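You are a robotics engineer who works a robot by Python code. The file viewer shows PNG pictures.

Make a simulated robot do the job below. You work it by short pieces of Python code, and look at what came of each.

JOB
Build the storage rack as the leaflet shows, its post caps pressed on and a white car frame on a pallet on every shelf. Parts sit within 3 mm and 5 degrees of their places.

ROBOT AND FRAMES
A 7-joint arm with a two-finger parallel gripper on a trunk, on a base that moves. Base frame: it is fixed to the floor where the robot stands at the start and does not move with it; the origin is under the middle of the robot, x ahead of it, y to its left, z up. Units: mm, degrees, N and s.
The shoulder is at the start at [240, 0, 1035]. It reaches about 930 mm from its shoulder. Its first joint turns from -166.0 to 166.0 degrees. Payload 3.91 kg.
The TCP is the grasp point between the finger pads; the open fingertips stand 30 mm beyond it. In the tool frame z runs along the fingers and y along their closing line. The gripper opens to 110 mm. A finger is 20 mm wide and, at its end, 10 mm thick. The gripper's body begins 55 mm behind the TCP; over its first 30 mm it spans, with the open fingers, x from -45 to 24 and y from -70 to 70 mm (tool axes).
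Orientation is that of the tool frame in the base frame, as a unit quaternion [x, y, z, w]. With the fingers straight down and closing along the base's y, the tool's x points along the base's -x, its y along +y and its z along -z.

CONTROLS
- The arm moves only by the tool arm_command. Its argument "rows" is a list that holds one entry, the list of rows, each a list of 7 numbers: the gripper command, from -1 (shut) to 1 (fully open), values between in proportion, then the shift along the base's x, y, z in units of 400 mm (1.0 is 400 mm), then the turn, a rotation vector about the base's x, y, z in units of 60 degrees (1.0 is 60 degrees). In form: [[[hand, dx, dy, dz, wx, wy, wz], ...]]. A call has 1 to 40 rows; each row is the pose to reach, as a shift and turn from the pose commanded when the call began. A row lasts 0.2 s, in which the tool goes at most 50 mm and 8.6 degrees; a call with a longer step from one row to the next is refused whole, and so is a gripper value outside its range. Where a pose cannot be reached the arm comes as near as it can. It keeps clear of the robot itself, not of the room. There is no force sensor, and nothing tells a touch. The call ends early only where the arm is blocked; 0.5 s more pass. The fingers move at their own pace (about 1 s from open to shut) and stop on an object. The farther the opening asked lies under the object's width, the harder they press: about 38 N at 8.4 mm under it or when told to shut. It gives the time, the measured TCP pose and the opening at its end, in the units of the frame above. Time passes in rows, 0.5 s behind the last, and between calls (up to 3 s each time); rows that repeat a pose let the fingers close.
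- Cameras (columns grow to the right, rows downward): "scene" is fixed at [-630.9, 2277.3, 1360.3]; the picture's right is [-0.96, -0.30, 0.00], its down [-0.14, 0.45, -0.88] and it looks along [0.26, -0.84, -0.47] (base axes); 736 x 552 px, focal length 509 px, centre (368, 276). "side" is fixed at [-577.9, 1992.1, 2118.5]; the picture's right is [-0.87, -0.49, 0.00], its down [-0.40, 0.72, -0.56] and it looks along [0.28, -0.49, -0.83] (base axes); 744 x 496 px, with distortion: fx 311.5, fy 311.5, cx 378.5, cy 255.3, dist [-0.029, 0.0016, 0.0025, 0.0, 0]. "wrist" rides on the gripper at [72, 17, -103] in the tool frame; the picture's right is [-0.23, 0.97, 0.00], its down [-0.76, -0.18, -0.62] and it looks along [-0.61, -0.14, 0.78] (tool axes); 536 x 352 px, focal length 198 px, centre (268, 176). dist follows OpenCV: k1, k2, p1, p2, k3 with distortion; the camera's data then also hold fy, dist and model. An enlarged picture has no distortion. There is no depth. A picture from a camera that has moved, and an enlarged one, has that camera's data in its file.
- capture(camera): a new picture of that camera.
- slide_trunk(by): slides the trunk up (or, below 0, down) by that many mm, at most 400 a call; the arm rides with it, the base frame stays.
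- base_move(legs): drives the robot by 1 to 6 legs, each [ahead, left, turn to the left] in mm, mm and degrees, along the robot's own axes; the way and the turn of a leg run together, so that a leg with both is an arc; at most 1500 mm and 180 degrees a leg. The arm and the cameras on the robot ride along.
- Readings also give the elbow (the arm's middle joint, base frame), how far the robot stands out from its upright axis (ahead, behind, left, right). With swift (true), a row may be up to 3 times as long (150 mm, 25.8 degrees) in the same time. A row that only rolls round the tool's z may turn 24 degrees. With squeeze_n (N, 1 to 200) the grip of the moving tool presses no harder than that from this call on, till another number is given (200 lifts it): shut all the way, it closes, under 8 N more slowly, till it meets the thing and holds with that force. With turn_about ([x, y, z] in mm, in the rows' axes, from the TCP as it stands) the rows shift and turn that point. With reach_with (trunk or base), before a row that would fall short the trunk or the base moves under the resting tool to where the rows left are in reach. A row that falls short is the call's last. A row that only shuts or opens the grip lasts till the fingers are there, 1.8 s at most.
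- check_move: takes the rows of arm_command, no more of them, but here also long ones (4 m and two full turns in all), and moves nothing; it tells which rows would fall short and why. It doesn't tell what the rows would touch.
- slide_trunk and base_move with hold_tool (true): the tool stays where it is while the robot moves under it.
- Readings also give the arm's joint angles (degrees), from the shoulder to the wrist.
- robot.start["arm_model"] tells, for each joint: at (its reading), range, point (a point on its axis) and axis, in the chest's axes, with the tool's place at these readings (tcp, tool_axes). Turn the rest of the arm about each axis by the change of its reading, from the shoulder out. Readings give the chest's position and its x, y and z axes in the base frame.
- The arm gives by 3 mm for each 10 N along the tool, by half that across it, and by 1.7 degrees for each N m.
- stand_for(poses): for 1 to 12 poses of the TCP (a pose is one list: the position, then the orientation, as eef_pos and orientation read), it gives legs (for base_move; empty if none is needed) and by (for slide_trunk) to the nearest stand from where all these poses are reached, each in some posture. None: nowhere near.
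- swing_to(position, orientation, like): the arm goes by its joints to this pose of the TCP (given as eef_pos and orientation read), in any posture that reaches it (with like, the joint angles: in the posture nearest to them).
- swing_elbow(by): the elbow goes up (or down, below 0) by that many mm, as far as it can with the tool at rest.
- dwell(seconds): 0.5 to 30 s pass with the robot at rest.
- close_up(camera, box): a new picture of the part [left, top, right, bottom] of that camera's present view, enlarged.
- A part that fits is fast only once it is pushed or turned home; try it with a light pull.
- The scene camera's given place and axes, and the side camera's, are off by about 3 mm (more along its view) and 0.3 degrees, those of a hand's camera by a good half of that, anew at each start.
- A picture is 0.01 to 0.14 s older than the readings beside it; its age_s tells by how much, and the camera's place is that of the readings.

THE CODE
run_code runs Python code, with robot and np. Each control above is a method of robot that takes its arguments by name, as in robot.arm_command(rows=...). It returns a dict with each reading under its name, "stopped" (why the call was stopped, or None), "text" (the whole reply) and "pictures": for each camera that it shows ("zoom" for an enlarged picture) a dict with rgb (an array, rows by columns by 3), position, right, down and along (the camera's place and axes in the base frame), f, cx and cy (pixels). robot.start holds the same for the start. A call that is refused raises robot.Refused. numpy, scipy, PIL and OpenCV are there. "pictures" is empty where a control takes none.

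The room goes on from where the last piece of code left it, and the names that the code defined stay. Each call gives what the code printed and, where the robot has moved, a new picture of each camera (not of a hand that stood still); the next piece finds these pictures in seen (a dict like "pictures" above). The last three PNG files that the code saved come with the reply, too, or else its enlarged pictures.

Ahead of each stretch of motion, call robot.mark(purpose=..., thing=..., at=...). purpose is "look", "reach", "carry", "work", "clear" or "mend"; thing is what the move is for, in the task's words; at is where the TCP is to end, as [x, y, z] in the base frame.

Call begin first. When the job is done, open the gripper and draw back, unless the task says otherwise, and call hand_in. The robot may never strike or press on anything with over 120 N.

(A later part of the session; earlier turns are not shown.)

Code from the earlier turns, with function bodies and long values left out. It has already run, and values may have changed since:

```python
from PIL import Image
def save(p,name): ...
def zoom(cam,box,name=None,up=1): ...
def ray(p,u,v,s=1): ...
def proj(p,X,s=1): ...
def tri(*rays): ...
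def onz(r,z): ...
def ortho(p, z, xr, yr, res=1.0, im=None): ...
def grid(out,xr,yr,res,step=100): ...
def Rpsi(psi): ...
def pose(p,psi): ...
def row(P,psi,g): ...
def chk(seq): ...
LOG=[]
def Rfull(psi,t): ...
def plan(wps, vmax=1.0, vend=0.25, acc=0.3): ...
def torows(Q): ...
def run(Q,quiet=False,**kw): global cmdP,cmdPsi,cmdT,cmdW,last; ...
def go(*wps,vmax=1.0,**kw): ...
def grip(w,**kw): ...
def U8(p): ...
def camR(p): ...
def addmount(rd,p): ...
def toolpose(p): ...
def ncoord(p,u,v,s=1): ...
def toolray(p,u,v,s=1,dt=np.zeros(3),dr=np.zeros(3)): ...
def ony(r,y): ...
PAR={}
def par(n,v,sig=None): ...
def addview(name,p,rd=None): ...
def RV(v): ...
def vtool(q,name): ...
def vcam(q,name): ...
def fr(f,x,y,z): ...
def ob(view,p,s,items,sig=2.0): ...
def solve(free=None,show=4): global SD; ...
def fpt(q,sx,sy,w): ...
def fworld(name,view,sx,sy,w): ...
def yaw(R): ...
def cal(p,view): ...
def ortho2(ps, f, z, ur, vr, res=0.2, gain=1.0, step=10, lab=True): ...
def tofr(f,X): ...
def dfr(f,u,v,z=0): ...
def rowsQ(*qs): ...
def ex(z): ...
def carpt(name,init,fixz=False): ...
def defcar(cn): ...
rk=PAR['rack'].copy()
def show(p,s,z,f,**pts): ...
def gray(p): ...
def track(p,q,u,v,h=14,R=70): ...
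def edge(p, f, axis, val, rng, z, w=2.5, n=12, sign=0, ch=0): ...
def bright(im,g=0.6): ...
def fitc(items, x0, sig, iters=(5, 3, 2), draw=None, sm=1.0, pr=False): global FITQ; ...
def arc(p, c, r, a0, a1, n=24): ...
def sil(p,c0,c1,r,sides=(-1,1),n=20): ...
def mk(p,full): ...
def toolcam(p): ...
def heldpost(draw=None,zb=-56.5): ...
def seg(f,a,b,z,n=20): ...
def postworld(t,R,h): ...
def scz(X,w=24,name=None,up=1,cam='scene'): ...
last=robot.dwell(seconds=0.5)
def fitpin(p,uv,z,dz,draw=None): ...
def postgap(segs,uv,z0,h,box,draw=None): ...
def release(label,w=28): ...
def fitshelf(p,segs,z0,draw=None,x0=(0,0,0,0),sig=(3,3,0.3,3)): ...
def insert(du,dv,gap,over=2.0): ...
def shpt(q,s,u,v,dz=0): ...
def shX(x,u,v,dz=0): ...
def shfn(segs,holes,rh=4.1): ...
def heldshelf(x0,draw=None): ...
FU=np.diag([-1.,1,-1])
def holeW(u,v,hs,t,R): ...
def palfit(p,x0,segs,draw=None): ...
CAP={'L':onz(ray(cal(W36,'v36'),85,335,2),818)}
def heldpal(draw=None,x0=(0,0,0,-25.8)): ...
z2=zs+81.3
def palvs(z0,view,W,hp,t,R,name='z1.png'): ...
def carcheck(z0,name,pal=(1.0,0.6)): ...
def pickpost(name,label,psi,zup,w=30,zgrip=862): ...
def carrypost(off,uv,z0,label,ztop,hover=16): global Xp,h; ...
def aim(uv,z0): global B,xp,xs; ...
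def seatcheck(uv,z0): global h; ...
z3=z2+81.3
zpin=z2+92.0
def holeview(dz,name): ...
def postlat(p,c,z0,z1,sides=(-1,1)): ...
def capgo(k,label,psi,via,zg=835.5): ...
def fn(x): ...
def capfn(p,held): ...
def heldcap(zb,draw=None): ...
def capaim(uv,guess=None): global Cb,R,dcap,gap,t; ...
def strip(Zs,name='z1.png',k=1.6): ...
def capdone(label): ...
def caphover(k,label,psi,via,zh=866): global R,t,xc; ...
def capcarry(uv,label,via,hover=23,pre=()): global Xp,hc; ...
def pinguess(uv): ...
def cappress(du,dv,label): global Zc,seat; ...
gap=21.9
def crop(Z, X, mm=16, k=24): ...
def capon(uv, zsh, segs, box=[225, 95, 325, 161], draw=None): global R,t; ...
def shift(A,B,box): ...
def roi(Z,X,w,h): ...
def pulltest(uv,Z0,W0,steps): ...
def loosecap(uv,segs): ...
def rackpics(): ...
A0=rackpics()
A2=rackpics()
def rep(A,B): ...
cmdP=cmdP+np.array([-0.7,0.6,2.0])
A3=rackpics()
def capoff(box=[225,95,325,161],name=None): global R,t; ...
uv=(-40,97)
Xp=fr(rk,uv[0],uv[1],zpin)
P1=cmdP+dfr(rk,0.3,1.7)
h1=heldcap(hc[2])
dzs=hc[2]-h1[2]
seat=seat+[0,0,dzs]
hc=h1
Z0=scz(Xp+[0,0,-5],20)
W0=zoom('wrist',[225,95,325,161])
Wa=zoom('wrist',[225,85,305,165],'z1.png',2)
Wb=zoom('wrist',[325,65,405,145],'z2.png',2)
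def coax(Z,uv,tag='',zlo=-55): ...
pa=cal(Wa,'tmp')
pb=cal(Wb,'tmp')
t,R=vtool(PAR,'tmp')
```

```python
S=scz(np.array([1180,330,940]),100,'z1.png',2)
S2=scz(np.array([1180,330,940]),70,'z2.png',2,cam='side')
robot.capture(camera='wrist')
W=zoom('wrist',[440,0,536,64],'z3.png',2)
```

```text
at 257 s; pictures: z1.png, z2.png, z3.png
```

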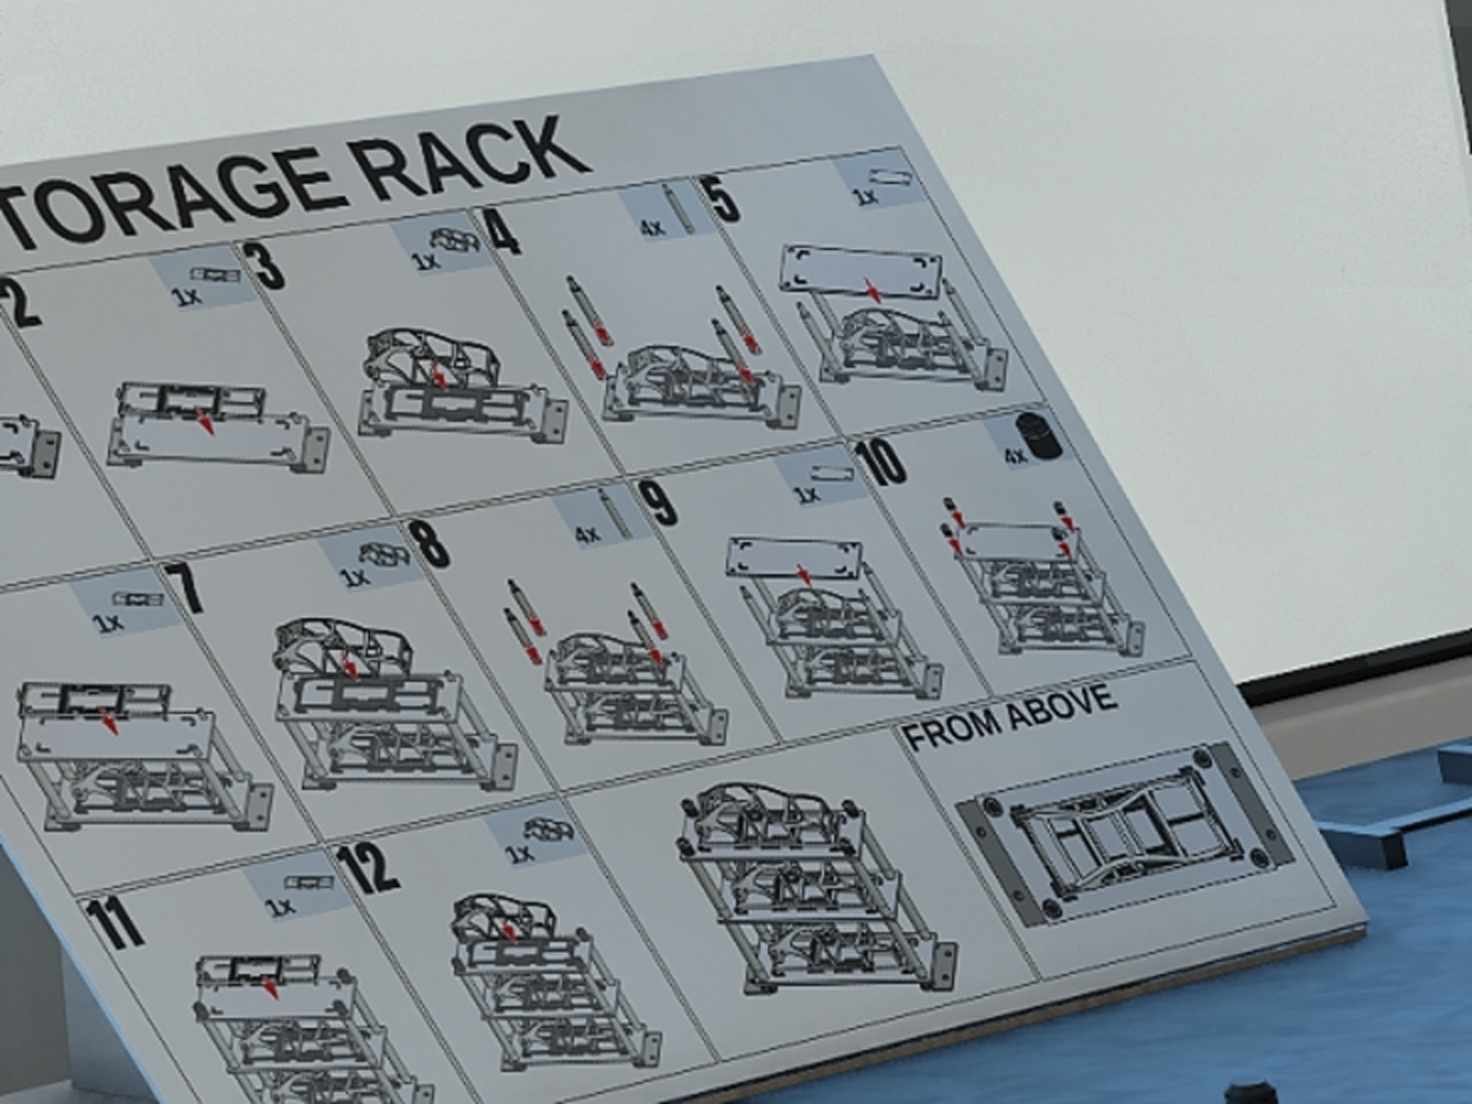

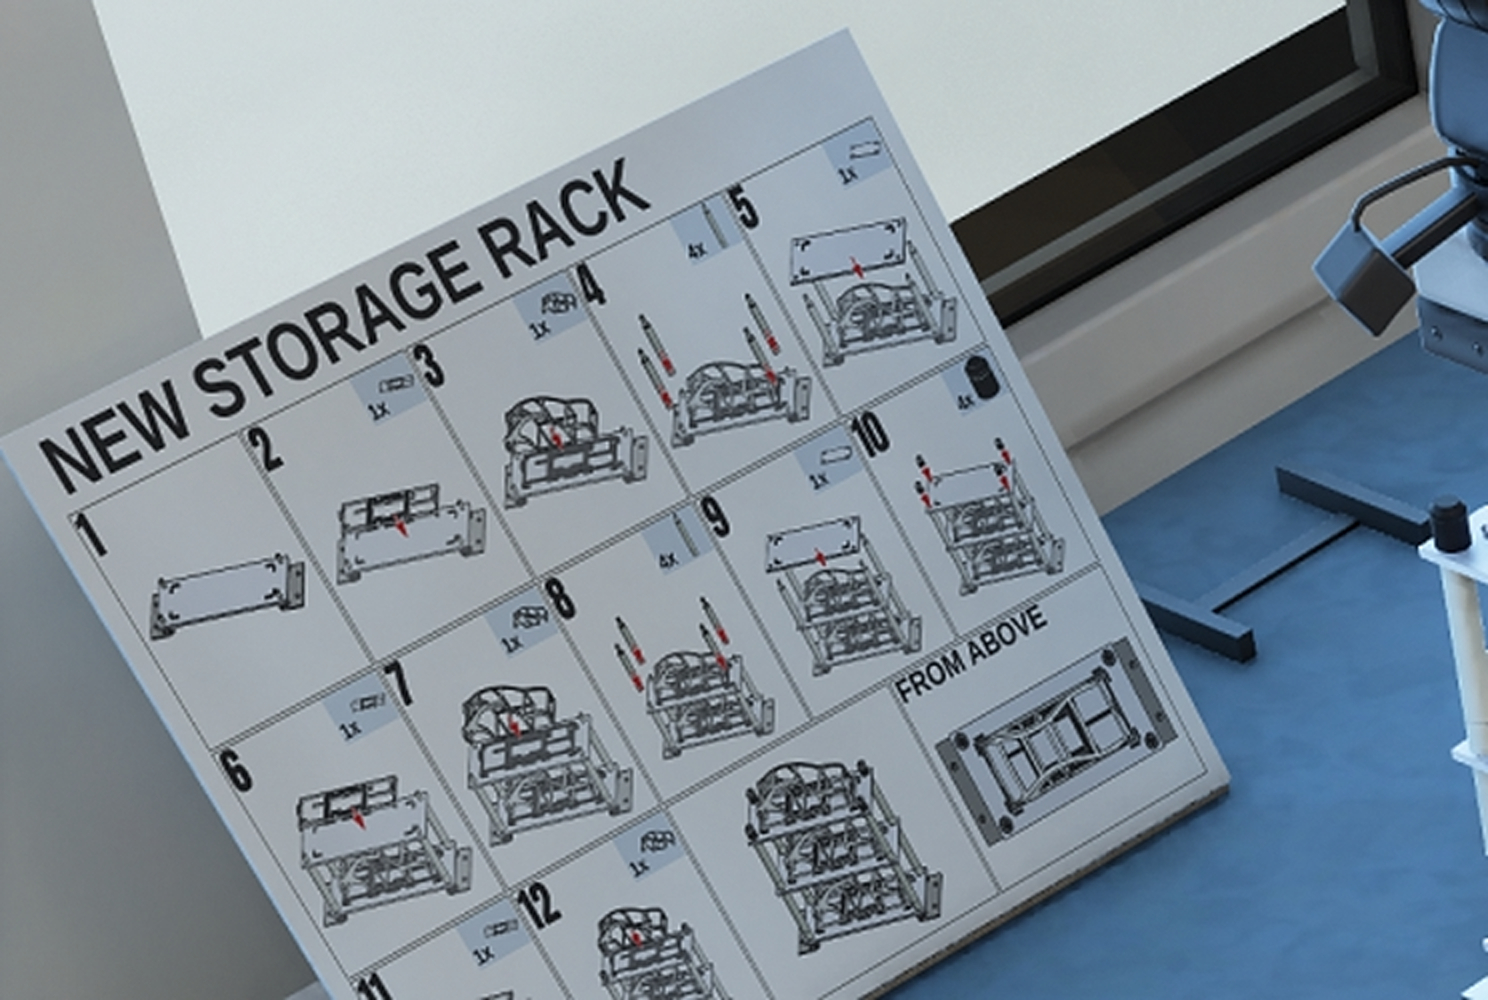

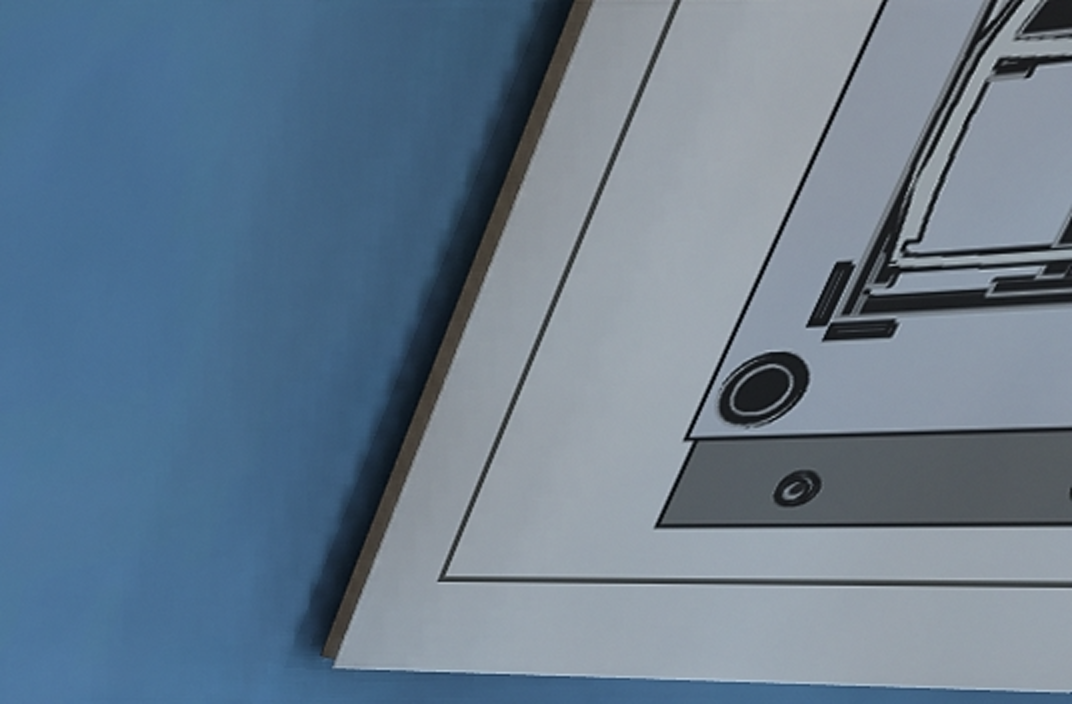

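```python
robot.mark(purpose='mend',thing='third post cap',at=[float(Xp[0]),float(Xp[1]),float(z3-hc[2])])
go(dict(P=cmdP+[0,0,14],v=0.2,r=2),dict(P=seat+[0,0,72],v=0.6))
go(dict(P=seat+[0,0,36],v=0.5,r=2),dict(P=seat+[0,0,29],v=0.1))
def flview(held_h=None,pin=False,draw=None):
    # front left corner: shelf frame, post line, pin and held cap, all from the hand camera
    global t,R
    Wa=zoom('wrist',[228,88,318,148]); addview('tmp',Wa,last); pa=cal(Wa,'tmp'); t,R=vtool(PAR,'tmp'); Cb=t+R@FU@hc[:3]
    Wb=zoom('wrist',[235,70,415,188]); pb=cal(Wb,'tmp')
    x=fitshelf(pb,[((50,62),(50,88)),((-44,107.1),(44,107.1),-4)],Cb[2]-held_h,x0=(0.5,0,0,0),sig=(3,3,0.3,0.01)); zs_=Cb[2]-held_h
    def fn(y):
        f=np.r_[fr(rk,x[0],y[0],0)[:2],rk[2]+x[2]]; return [seg(f,(-46,107.1),(10,107.1),zs_-4)]
    y=fitc([(pa,fn)],[x[1]],[2],iters=(5,3,2)); f=np.r_[fr(rk,x[0],y[0],0)[:2],rk[2]+x[2]]
    X=fr(f,-40,97,zs_); d=X-pa['position']; n=np.array([d[1],-d[0],0]); n/=np.linalg.norm(n)
    b=fitc([(pa,lambda x:sil(pa,X+n*(x[0]-x[2]*0.66)+[0,0,-66],X+n*(x[0]-x[2]*0.36)+[0,0,-36],x[1],n=60))],[0,6.5,0],[4,1,3],iters=(14,8,5,3),sm=1.0)
    out=dict(cap=tofr(f,Cb)[:2],capn=(Cb-X)@n,postn=b[0],lean=b[2],r=b[1],n=n)
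    if pin:
        q=fitc([(pa,lambda x:[arc(pa,fr(f,x[0],x[1],zs_+11),2.54,-180,180,24)]+sil(pa,fr(f,x[0],x[1],zs_+3),fr(f,x[0],x[1],zs_+8),3.5,n=10))],[-40,97],[3,3],iters=(9,5,3,2),sm=1.0,draw=draw,pr=True)
        out['pin']=q; out['pinn']=(fr(f,*q,zs_)-X)@n
    print({k:np.round(v,2) for k,v in out.items()}); return out
g=pinguess(uv); Z=capaim(uv,g)
o=flview(gap-0.2+11,True,'z2.png')
```

```text
t=258.1 n=5 cmd [ 816.57  256.48 1084.61] psi -96.40 | err [ 0.93 -3.08 -2.61] rot [-0.16  0.01  0.08] w=13.4 elbow [733.6, -99.0, 1285.6] j [52.7, 110.2, -74.0, 132.3, -64.6, 87.8, -1.8] 
t=259.3 n=4 cmd [ 816.57  256.48 1041.61] psi -96.40 | err [ 0.83 -2.48 -1.21] rot [-0.16  0.01  0.08] w=13.4 elbow [738.9, -101.4, 1269.8] j [51.8, 108.1, -80.3, 134.8, -70.5, 84.1, -0.3] 
scene [-0.71 -1.01] (24, 0.31, 0.75) [-0.   -0.85] (14, 0.24, 1.0) gap 19.13 pin [-0.06  0.33] (36, 0.54, 0.83) pin-cap [-1.29 -0.1 ]
[ 0.59 -0.08 -0.05  0.  ] (37, 0.22, 0.95, array([0.2 , 0.08, 0.14, 0.01]))
[-40.73  97.48] (36, 0.21, 0.86, array([0.04, 0.06]))
{'cap': array([-39.45,  97.5 ]), 'capn': np.float64(-0.41), 'postn': np.float64(0.77), 'lean': np.float64(0.08), 'r': np.float64(6.58), 'n': array([-0.93,  0.36,  0.  ]), 'pin': array([-40.73,  97.48]), 'pinn': np.float64(0.83)}
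at 259 s; pictures: scene, wrist, side, z1.png, z2.png
```

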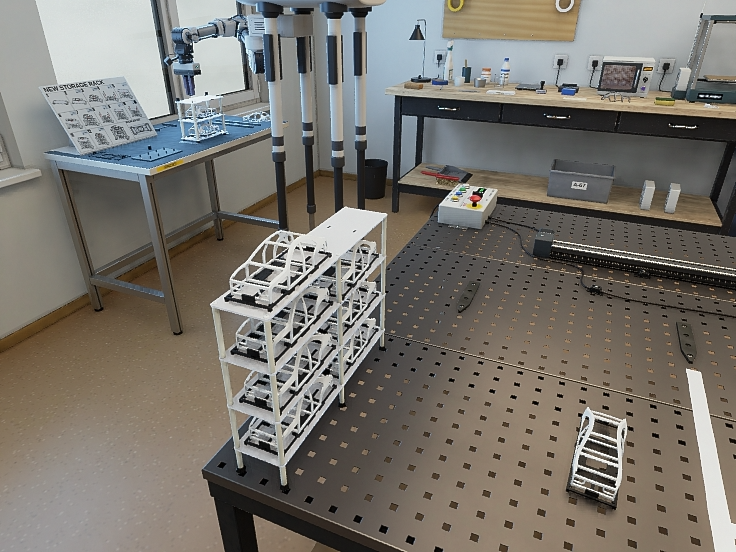

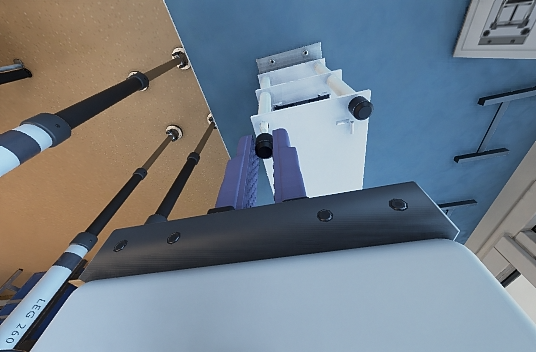

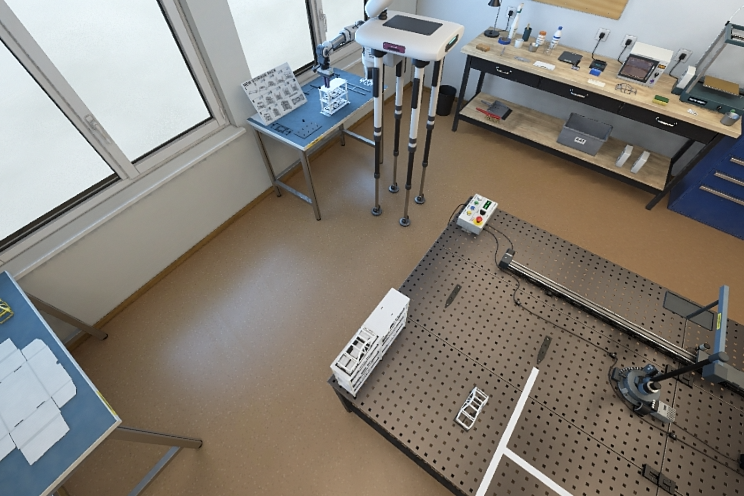

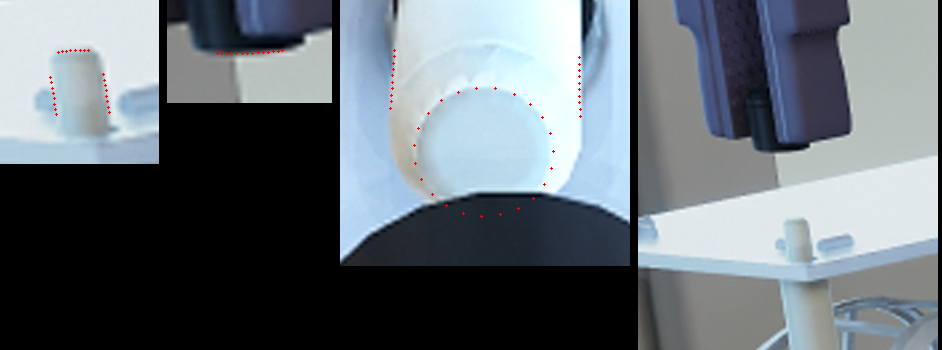

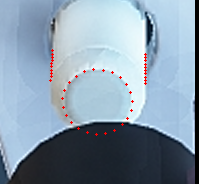

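```python
pinFL=o['pin'].copy(); zread0=(t[2],gap-0.2+11)
P1=cmdP+dfr(rk,-1.1,0.0)
go(dict(P=P1+[0,0,-8],v=0.15,r=1),dict(P=P1+[0,0,-16.5],v=0.08))
def capheight():
    Cb=np.array(last['eef_pos'])+[0,0,hc[2]]; Cb[:2]=Xp[:2]; Z=scz(Xp+[0,0,-5],20)
    return Z
Zr=capheight(); mm=np.linalg.norm(Xp-Zr['position'])/Zr['f']
Cb=np.r_[Xp[:2],last['eef_pos'][2]+hc[2]]
b=fitc([(Zr,lambda x:[arc(Zr,Cb+[0,0,x[0]],7.52,-40,10,14)])],[0],[4],iters=(9,5,3),sm=1.2,draw='z2.png',pr=True)
h=Cb[2]+b[0]-(zpin-0.8)+11; print('height over shelf',h)
o=flview(h)
print('pin-cap',pinFL-o['cap'],'n: post-cap',o['postn']-o['capn']); strip([Zr],k=2.5)
```

```text
t=260.6 n=4 cmd [ 815.47  256.6  1025.11] psi -96.40 | err [-0.07 -1.8  -2.61] rot [-0.16  0.01  0.08] w=13.4 elbow [741.7, -95.7, 1263.8] j [51.4, 107.2, -82.9, 135.8, -72.9, 82.6, 0.5] 
[-0.37] (14, 0.11, 1.0, array([0.08]))
height over shelf 12.314658739789024
[ 0.75  0.64 -0.01 -0.  ] (35, 0.19, 0.91, array([0.2 , 0.08, 0.14, 0.01]))
{'cap': array([-40.89,  97.73]), 'capn': np.float64(1.04), 'postn': np.float64(0.45), 'lean': np.float64(0.17), 'r': np.float64(6.57), 'n': array([-0.94,  0.34,  0.  ])}
pin-cap [ 0.17 -0.25] n: post-cap -0.5874871360034379
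at 261 s; pictures: scene, wrist, side, z2.png, z1.png
```

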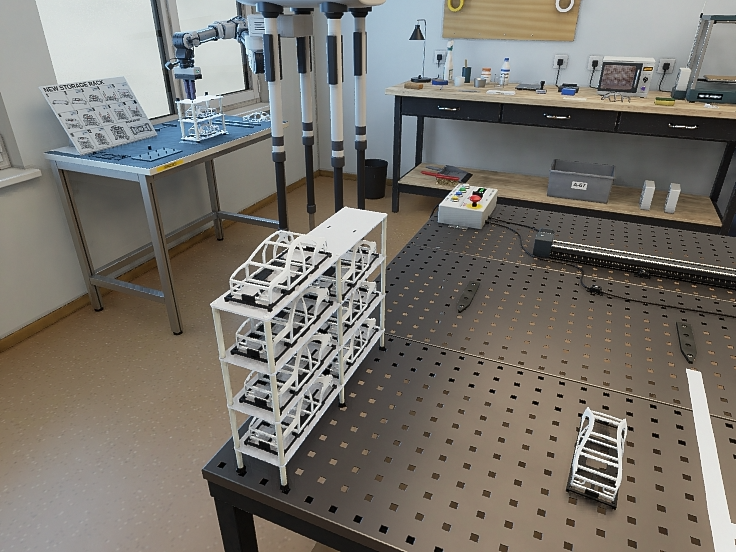

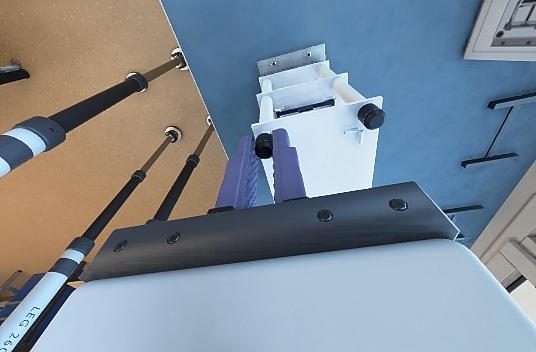

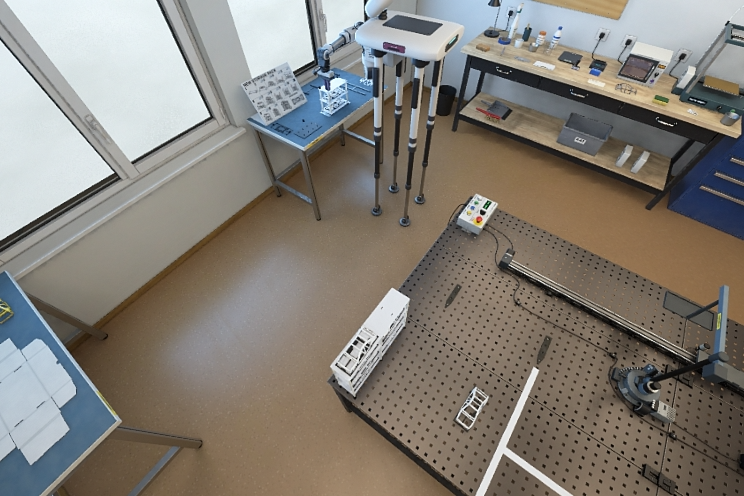

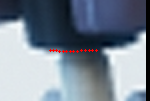

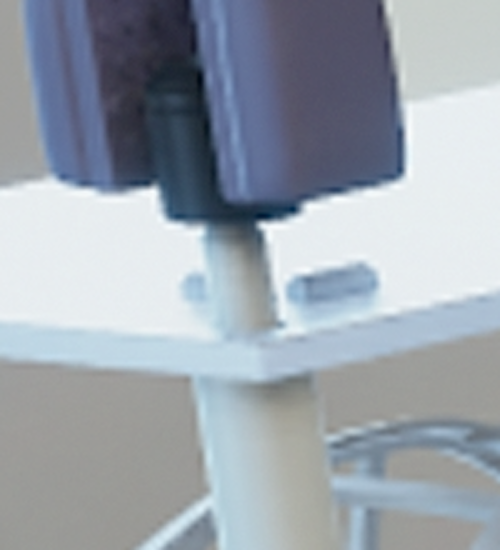

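```python
P1=cmdP+dfr(rk,0.35,-0.1); seat=np.r_[P1[:2],cmdP[2]-h]; print(seat)
go(dict(P=seat+[0,0,0.6],v=0.08))
o1=flview(0.6); print('pin-cap',pinFL-o1['cap'],'n: post-cap',o1['postn']-o1['capn']); Zc=[scz(Xp+[0,0,-5],20)]
robot.mark(purpose='work',thing='third post cap',at=[float(Xp[0]),float(Xp[1]),float(z3-hc[2])])
go(dict(P=seat+[0,0,-8.5],v=0.08))
h1=heldcap(hc[2]); dzs=hc[2]-h1[2]; seat=seat+[0,0,dzs]; hc=h1
o2=flview(0.0); print('pin-cap',pinFL-o2['cap'],'n: post-cap',o2['postn']-o2['capn']); Zc.append(scz(Xp+[0,0,-5],20))
run(rowsQ((seat+[0,0,-4],0),(seat+[0,0,0.3],0)))
o3=flview(0.0); print('pin-cap',pinFL-o3['cap'],'n: post-cap',o3['postn']-o3['capn']); Zc.append(scz(Xp+[0,0,-5],20)); strip(Zc,k=2.2)
```

```text
[ 815.81  256.46 1012.8 ]
t=261.7 n=4 cmd [ 815.81  256.46 1013.4 ] psi -96.40 | err [ 0.39 -1.66 -0.7 ] rot [-0.16  0.01  0.08] w=13.4 elbow [747.5, -97.1, 1257.8] j [51.0, 106.7, -84.7, 136.0, -74.6, 81.8, 0.8] 
[ 0.44  0.63 -0.11 -0.  ] (35, 0.2, 0.97, array([0.19, 0.07, 0.14, 0.01]))
{'cap': array([-39.73,  97.49]), 'capn': np.float64(-0.14), 'postn': np.float64(0.09), 'lean': np.float64(0.16), 'r': np.float64(6.54), 'n': array([-0.93,  0.36,  0.  ])}
pin-cap [-0.99 -0.01] n: post-cap 0.22444300041661555
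t=262.8 n=3 cmd [ 815.81  256.46 1004.3 ] psi -96.40 | err [-0.11 -0.36  5.3 ] rot [-0.1  -0.4   0.08] w=13.5 elbow [748.4, -96.8, 1260.3] j [50.7, 106.6, -85.2, 136.2, -75.3, 81.4, 1.3] 
[ -0.05  -0.08 -33.  ] (70, 0.35, 0.8, array([0.07, 0.05, 0.14]))
[-0.28  1.   -0.27 -0.  ] (34, 0.14, 1.0, array([0.19, 0.07, 0.14, 0.01]))
{'cap': array([-40.66,  97.92]), 'capn': np.float64(0.85), 'postn': np.float64(0.79), 'lean': np.float64(0.81), 'r': np.float64(6.54), 'n': array([-0.94,  0.34,  0.  ])}
pin-cap [-0.07 -0.43] n: post-cap -0.05325237773603764
t=263.4 n=2 cmd [ 815.81  256.46 1013.09] psi -96.40 | err [ 0.59 -1.26 -2.09] rot [-0.24  0.09  0.08] w=13.4 elbow [746.6, -97.7, 1258.5] j [50.9, 106.7, -84.8, 136.1, -74.7, 81.7, 1.0] 
[ 0.52 -0.65 -0.1   0.  ] (34, 0.19, 0.97, array([0.2 , 0.08, 0.15, 0.01]))
{'cap': array([-40.36,  97.99]), 'capn': np.float64(0.59), 'postn': np.float64(0.49), 'lean': np.float64(0.34), 'r': np.float64(6.55), 'n': array([-0.94,  0.35,  0.  ])}
pin-cap [-0.36 -0.51] n: post-cap -0.10105106845227668
at 263 s; pictures: scene, wrist, side, z1.png
```

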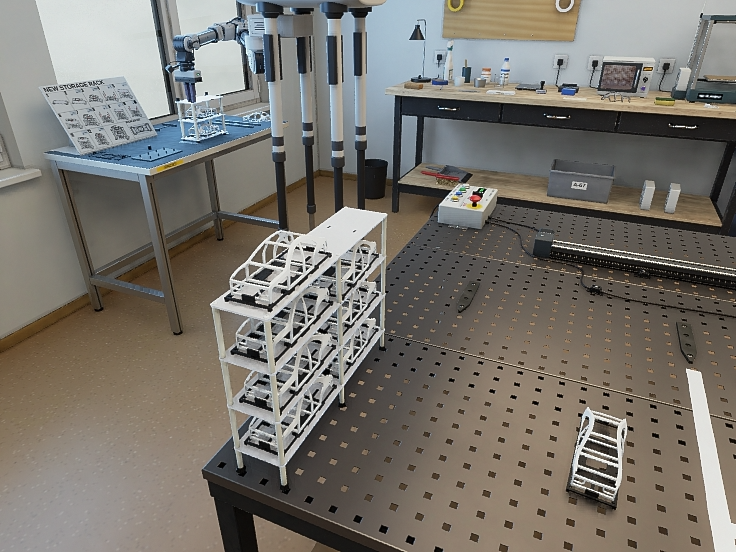

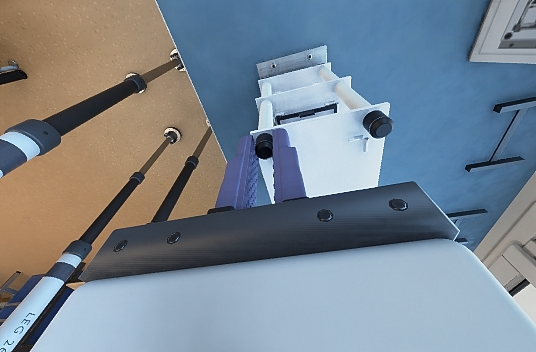

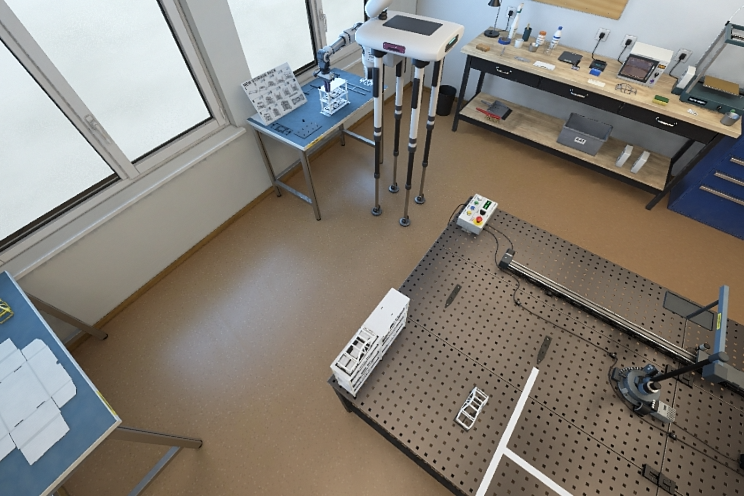

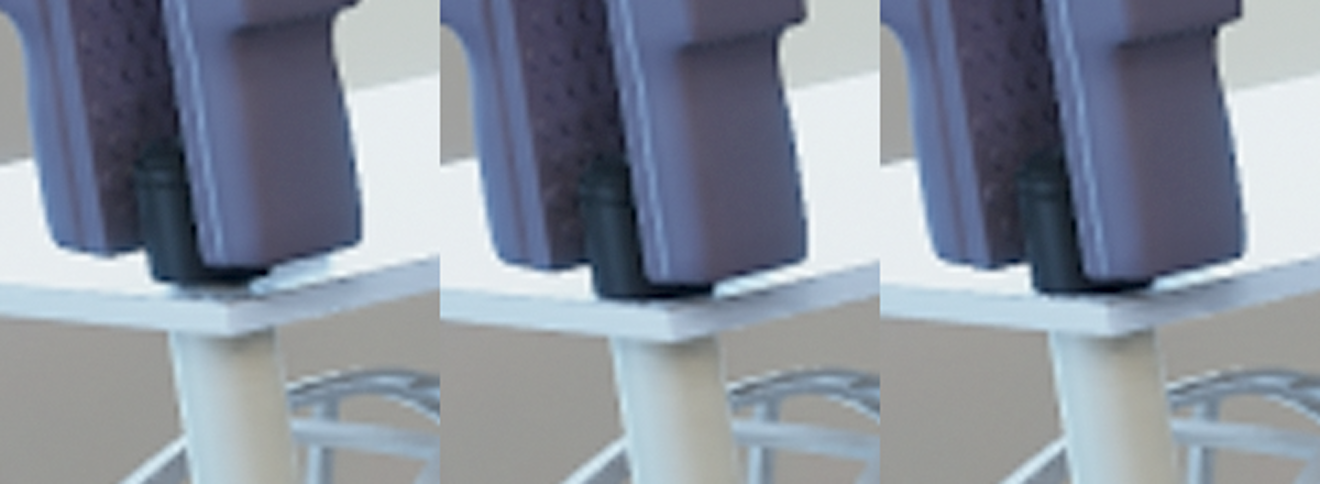

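```python
Z0=scz(Xp+[0,0,-5],20); W0=zoom('wrist',[225,95,325,161])
pulltest(uv,Z0,W0,[1.3,2.0,2.7])
o4=flview(0.0); print('n: post-cap',o4['postn']-o4['capn'])
```

```text
t=263.9 n=1 cmd [ 815.81  256.46 1014.09] psi -96.40 | err [-1.01 -1.06 -2.89] rot [-0.24  0.09 -0.08] w=13.4 elbow [747.3, -99.3, 1261.7] j [50.9, 106.7, -84.7, 136.1, -74.6, 81.7, 1.0] 
dz 1.3 finger rise 1.32 shelf rise 0.10 wrist px [ 0.5  -3.14]
[-0.94  0.26 -0.23 -0.  ] (36, 0.17, 0.94, array([0.21, 0.07, 0.15, 0.01]))
{'cap': array([-39.92,  97.48]), 'capn': np.float64(0.05), 'postn': np.float64(-0.19), 'lean': np.float64(0.23), 'r': np.float64(6.53), 'n': array([-0.93,  0.36,  0.  ])}
n: post-cap -0.23616478740711136
at 264 s; pictures: scene, wrist, side, z1.png
```

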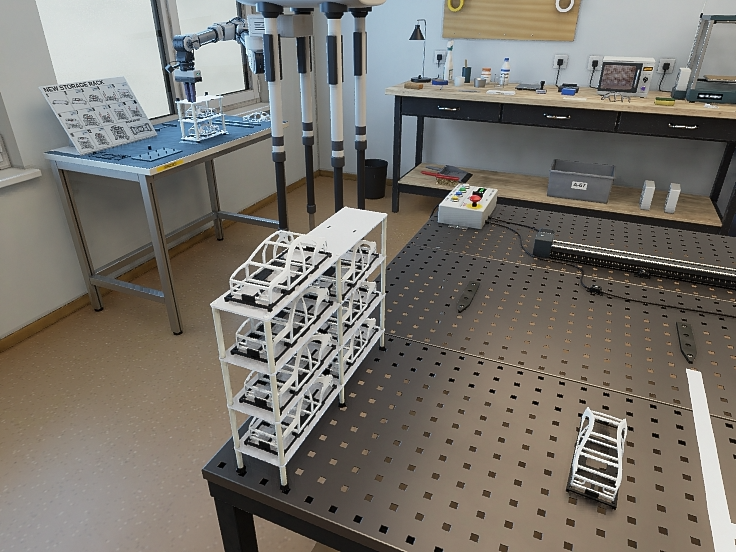

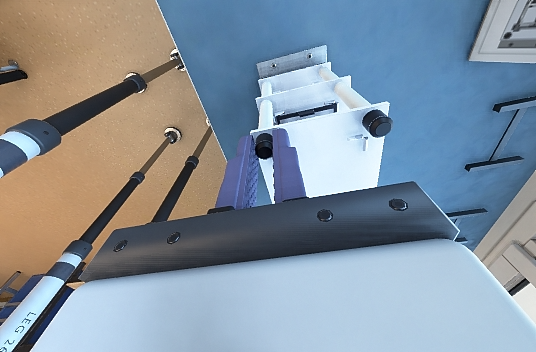

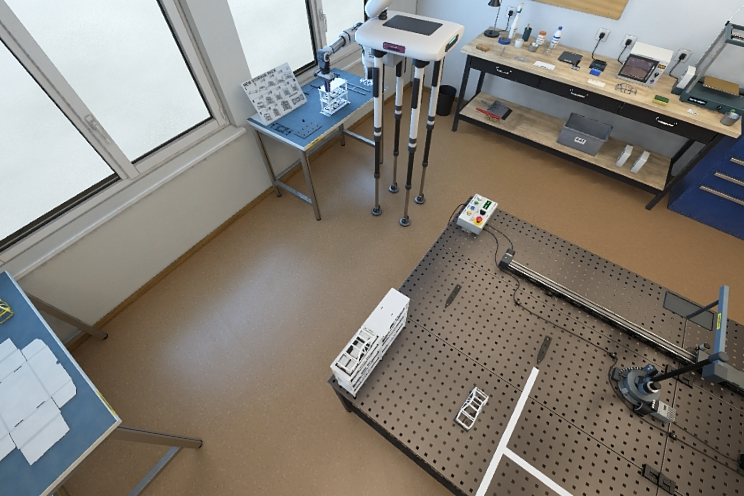

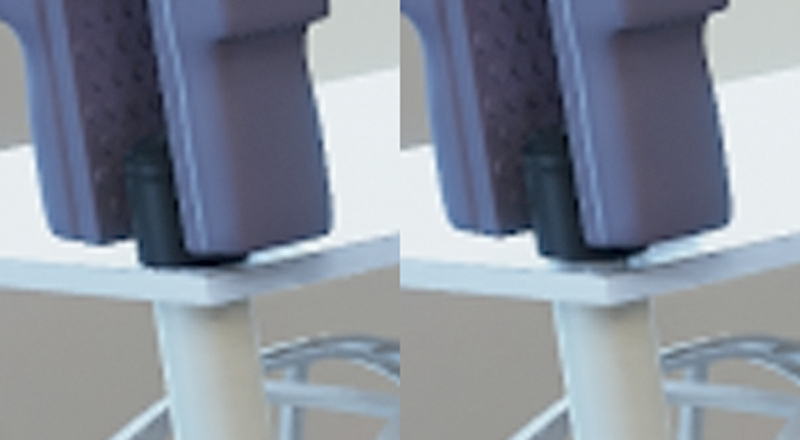

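```python
robot.mark(purpose='mend',thing='third post cap',at=[float(Xp[0]),float(Xp[1]),float(z3-hc[2])])
go(dict(P=seat+[0,0,22],v=0.25))
B0=dict(t=scz(fr(rk,-40,97,z3),20),s=scz(fr(rk,-40,97,z2+5),20))
go(dict(P=seat+[0,0,15],v=0.15,r=1),dict(P=seat+[0,0,-9.3],v=0.09))
B1=dict(t=scz(fr(rk,-40,97,z3),20),s=scz(fr(rk,-40,97,z2+5),20))
def repFL(A,B):
    for nm,k,X,w,h in [('FL shelf','t',fr(rk,-48,107,z3-3),40,8),('FL seam','s',fr(rk,-40,97,z2+12),18,10),('FL shelf2','s',fr(rk,-50,107,z2-3),34,9),('BL shelf','t',fr(rk,47,107,z3-2),28,12),('BL seam','s',fr(rk,40,97,z2+12),18,10),('BL shelf2','s',fr(rk,47,107,z2-2),28,12)]:
        print(nm,shift(A[k],B[k],roi(A[k],X,w,h))*np.linalg.norm(X-A[k]['position'])/A[k]['f']*[1,-1],end=' | ')
    print()
repFL(B0,B1)
robot.mark(purpose='clear',thing='third post cap',at=[float(seat[0]),float(seat[1]),float(seat[2]+40)])
run(rowsQ((seat+[0,0,-4],0),(seat+[0,0,-1.0],0),(seat+[0,0,-1.0],32)))
seatFL=seat.copy()
B2=dict(t=scz(fr(rk,-40,97,z3),20),s=scz(fr(rk,-40,97,z2+5),20)); repFL(B0,B2)
Image.fromarray(np.vstack([np.hstack([bright(U8(A[k])[130:400,60:480],0.8) for A in (B0,B1,B2)]) for k in 'ts'])).save('z1.png')
Wa=zoom('wrist',[228,88,318,160],'z2.png',2)
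X=CAP['L']; print(chk([(np.r_[X[:2],866],-96.4),(np.r_[X[:2],835],-96.4)]))
```

```text
t=264.8 n=2 cmd [ 815.81  256.46 1034.79] psi -96.40 | err [ 0.09 -0.36 -1.89] rot [-0.24  0.09 -0.08] w=13.4 elbow [741.5, -98.3, 1269.3] j [51.5, 107.9, -81.3, 135.2, -71.3, 83.4, 0.2] 
t=266.4 n=7 cmd [ 815.81  256.46 1003.49] psi -96.40 | err [-0.81 -1.46  6.41] rot [-0.02 -0.32 -0.08] w=13.5 elbow [748.6, -94.7, 1258.0] j [50.6, 105.5, -85.5, 136.3, -76.2, 81.9, 1.5] 
FL shelf [-0.88 -1.23] | FL seam [-0.17 -0.54] | FL shelf2 [-0.24 -0.32] | BL shelf [-0.55 -0.12] | BL seam [0.25 0.04] | BL shelf2 [-0.28 -0.04] | 
t=267.5 n=3 cmd [ 815.81  256.46 1011.79] psi -96.40 | err [ 1.09 -1.16 -1.59] rot [-0.17 -0.15  0.08] w=31.4 elbow [749.2, -99.7, 1251.2] j [50.9, 105.6, -85.2, 136.3, -75.8, 82.0, 1.3] 
FL shelf [-0.85 -0.61] | FL seam [-0.03 -0.  ] | FL shelf2 [-0.04  0.  ] | BL shelf [-0.05 -0.02] | BL seam [-0.3   0.03] | BL shelf2 [-0.07 -0.01] | 
every row is in reach
at 268 s; pictures: scene, wrist, side, z1.png, z2.png
```

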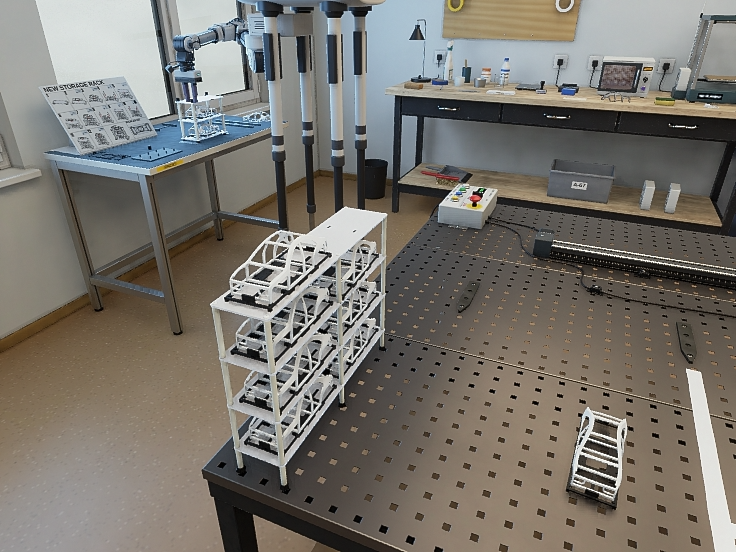

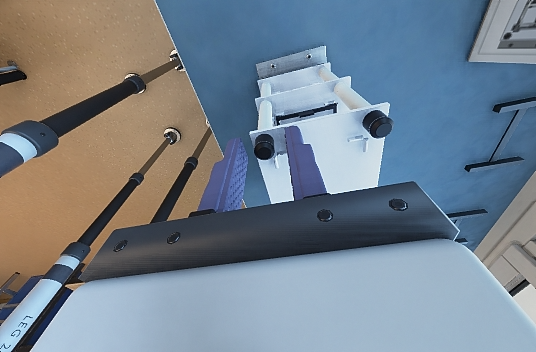

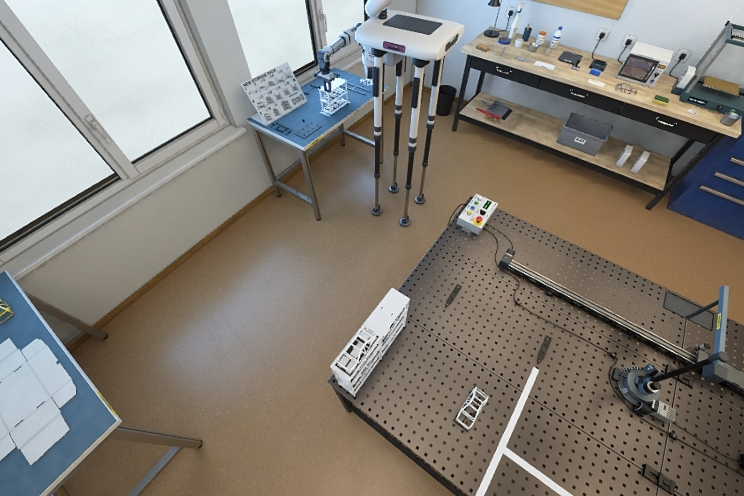

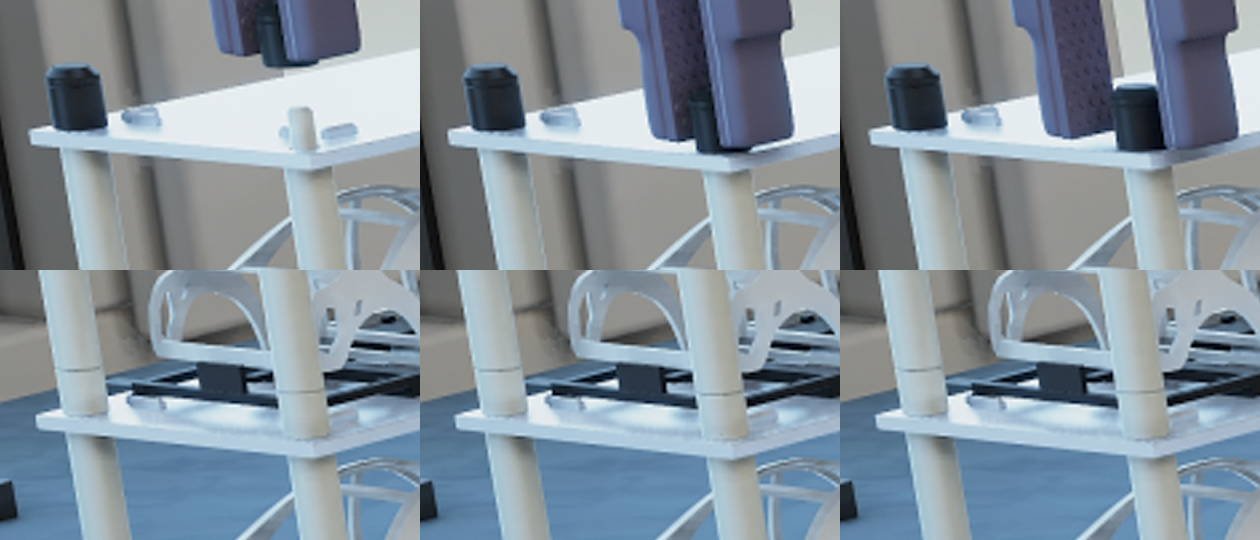

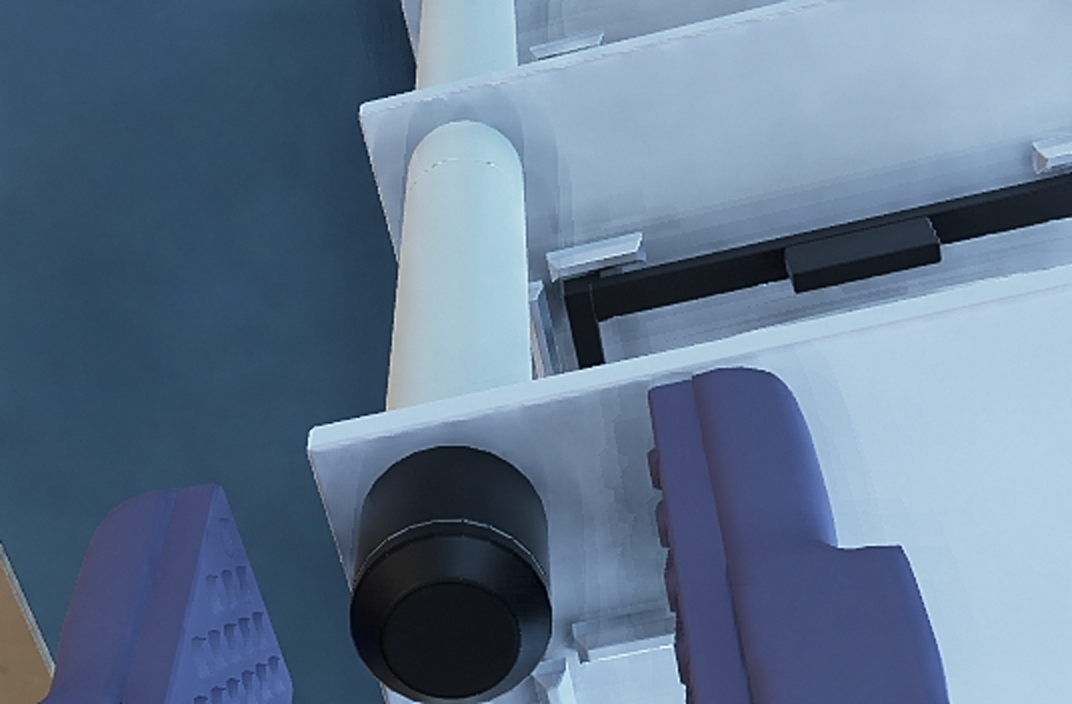

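```python
k='t'; 
for X in (fr(rk,-22,107.1,z3-4),fr(rk,-50,70,z3-4)):
    print([np.round(shift(B0[k],B[k],roi(B0[k],X,14,6))*0.26*[1,-1],2) for B in (B1,B2)])
X=CAP['L']
caphover('L','fourth post cap',-96.4,[dict(P=np.r_[cmdP[:2],1052],v=0.6,r=20),dict(P=np.r_[905,375,1040],r=60),dict(P=np.r_[X[:2],940],r=40)])
```

```text
[array([ 1.91, -0.72]), array([ 0.04, -0.01])]
[array([2.47, 0.08]), array([8.84, 1.96])]
t=270.0 n=11 cmd [947.4  424.19 866.  ] psi -96.40 | err [-0.2  -1.39 -1.9 ] rot [-0.17 -0.15 -0.09] w=31.4 elbow [860.8, 89.4, 1169.7] j [15.1, 93.7, -106.2, 97.5, -88.5, 73.5, -2.0] 
[948.03 423.6  799.67] (94, 0.27, 0.76, array([0.07, 0.17, 0.4 ]))
cap - tcp [  0.47   0.38 -64.33]
at 270 s; pictures: scene, wrist, side, z1.png
```

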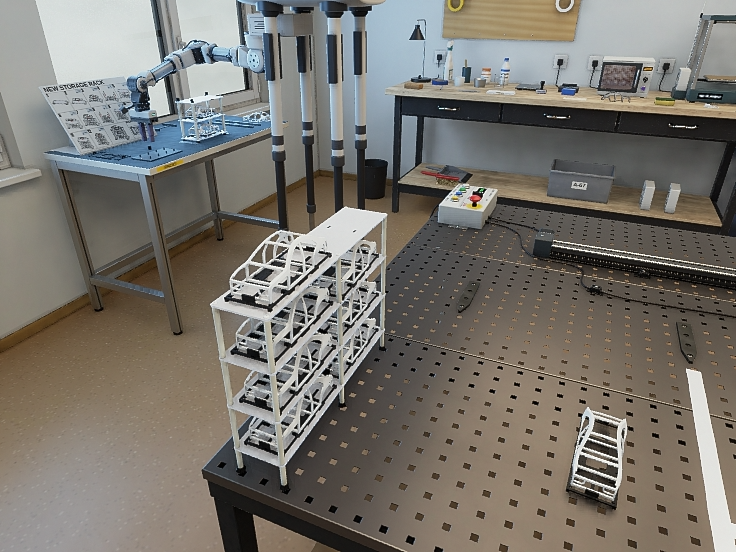

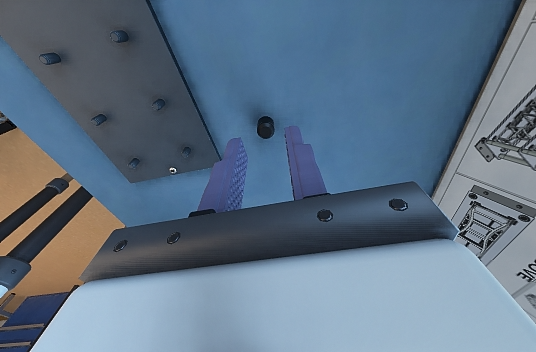

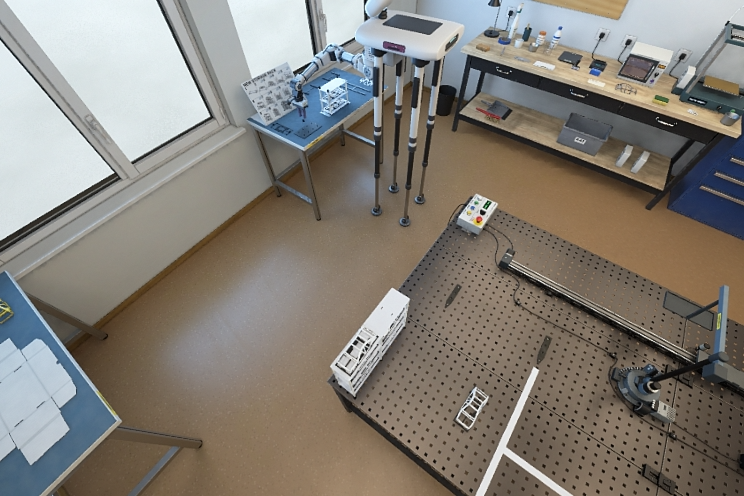

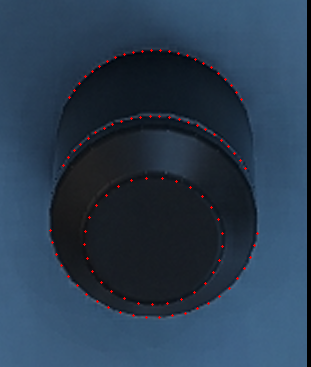

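```python
uv=(-40,-97)
capcarry(uv,'fourth post cap',[dict(P=np.r_[X[:2],960],r=50),dict(P=np.r_[915,360,1066],r=70)],hover=21)
g=pinguess(uv); print(g); Z=capaim(uv,g)
```

```text
t=271.0 n=3 cmd [947.87 424.57 836.27] psi -96.40 | err [ 0.03 -0.67 -3.47] rot [-0.17 -0.15  0.08] w=31.4 elbow [860.6, 94.9, 1153.3] j [14.2, 91.3, -108.5, 96.0, -90.8, 71.4, -2.1] 
t=271.8 n=1 cmd [947.87 424.57 836.27] psi -96.40 | err [ 0.23 -2.07 -2.07] rot [-0.17 -0.15  0.08] w=13.9 elbow [863.4, 92.9, 1154.5] j [14.4, 91.3, -108.5, 96.1, -90.8, 71.4, -2.2] 
[ -1.    -0.11 -33.88] (74, 0.24, 0.91, array([0.14, 0.05, 0.26]))
t=275.3 n=16 cmd [ 794.7    60.64 1044.28] psi -96.40 | err [-1.2  -2.44 -1.98] rot [-0.17 -0.15  0.08] w=13.8 elbow [547.2, -202.1, 1219.2] j [88.3, 98.7, -75.4, 139.5, -73.4, 92.7, -31.2] 
[ -1.    -0.1  -33.84] (69, 0.41, 0.72, array([0.09, 0.05, 0.16]))
[np.float64(-0.1999999999999975), np.float64(-0.3999999999999977)]
scene [-0.46 -1.27] (23, 0.39, 0.96) [-0.    0.06] (14, 0.17, 0.93) gap 20.81 pin [-0.47 -1.05] (43, 0.47, 0.7) pin-cap [-0.45  0.89]
at 275 s; pictures: scene, wrist, side, z1.png
```

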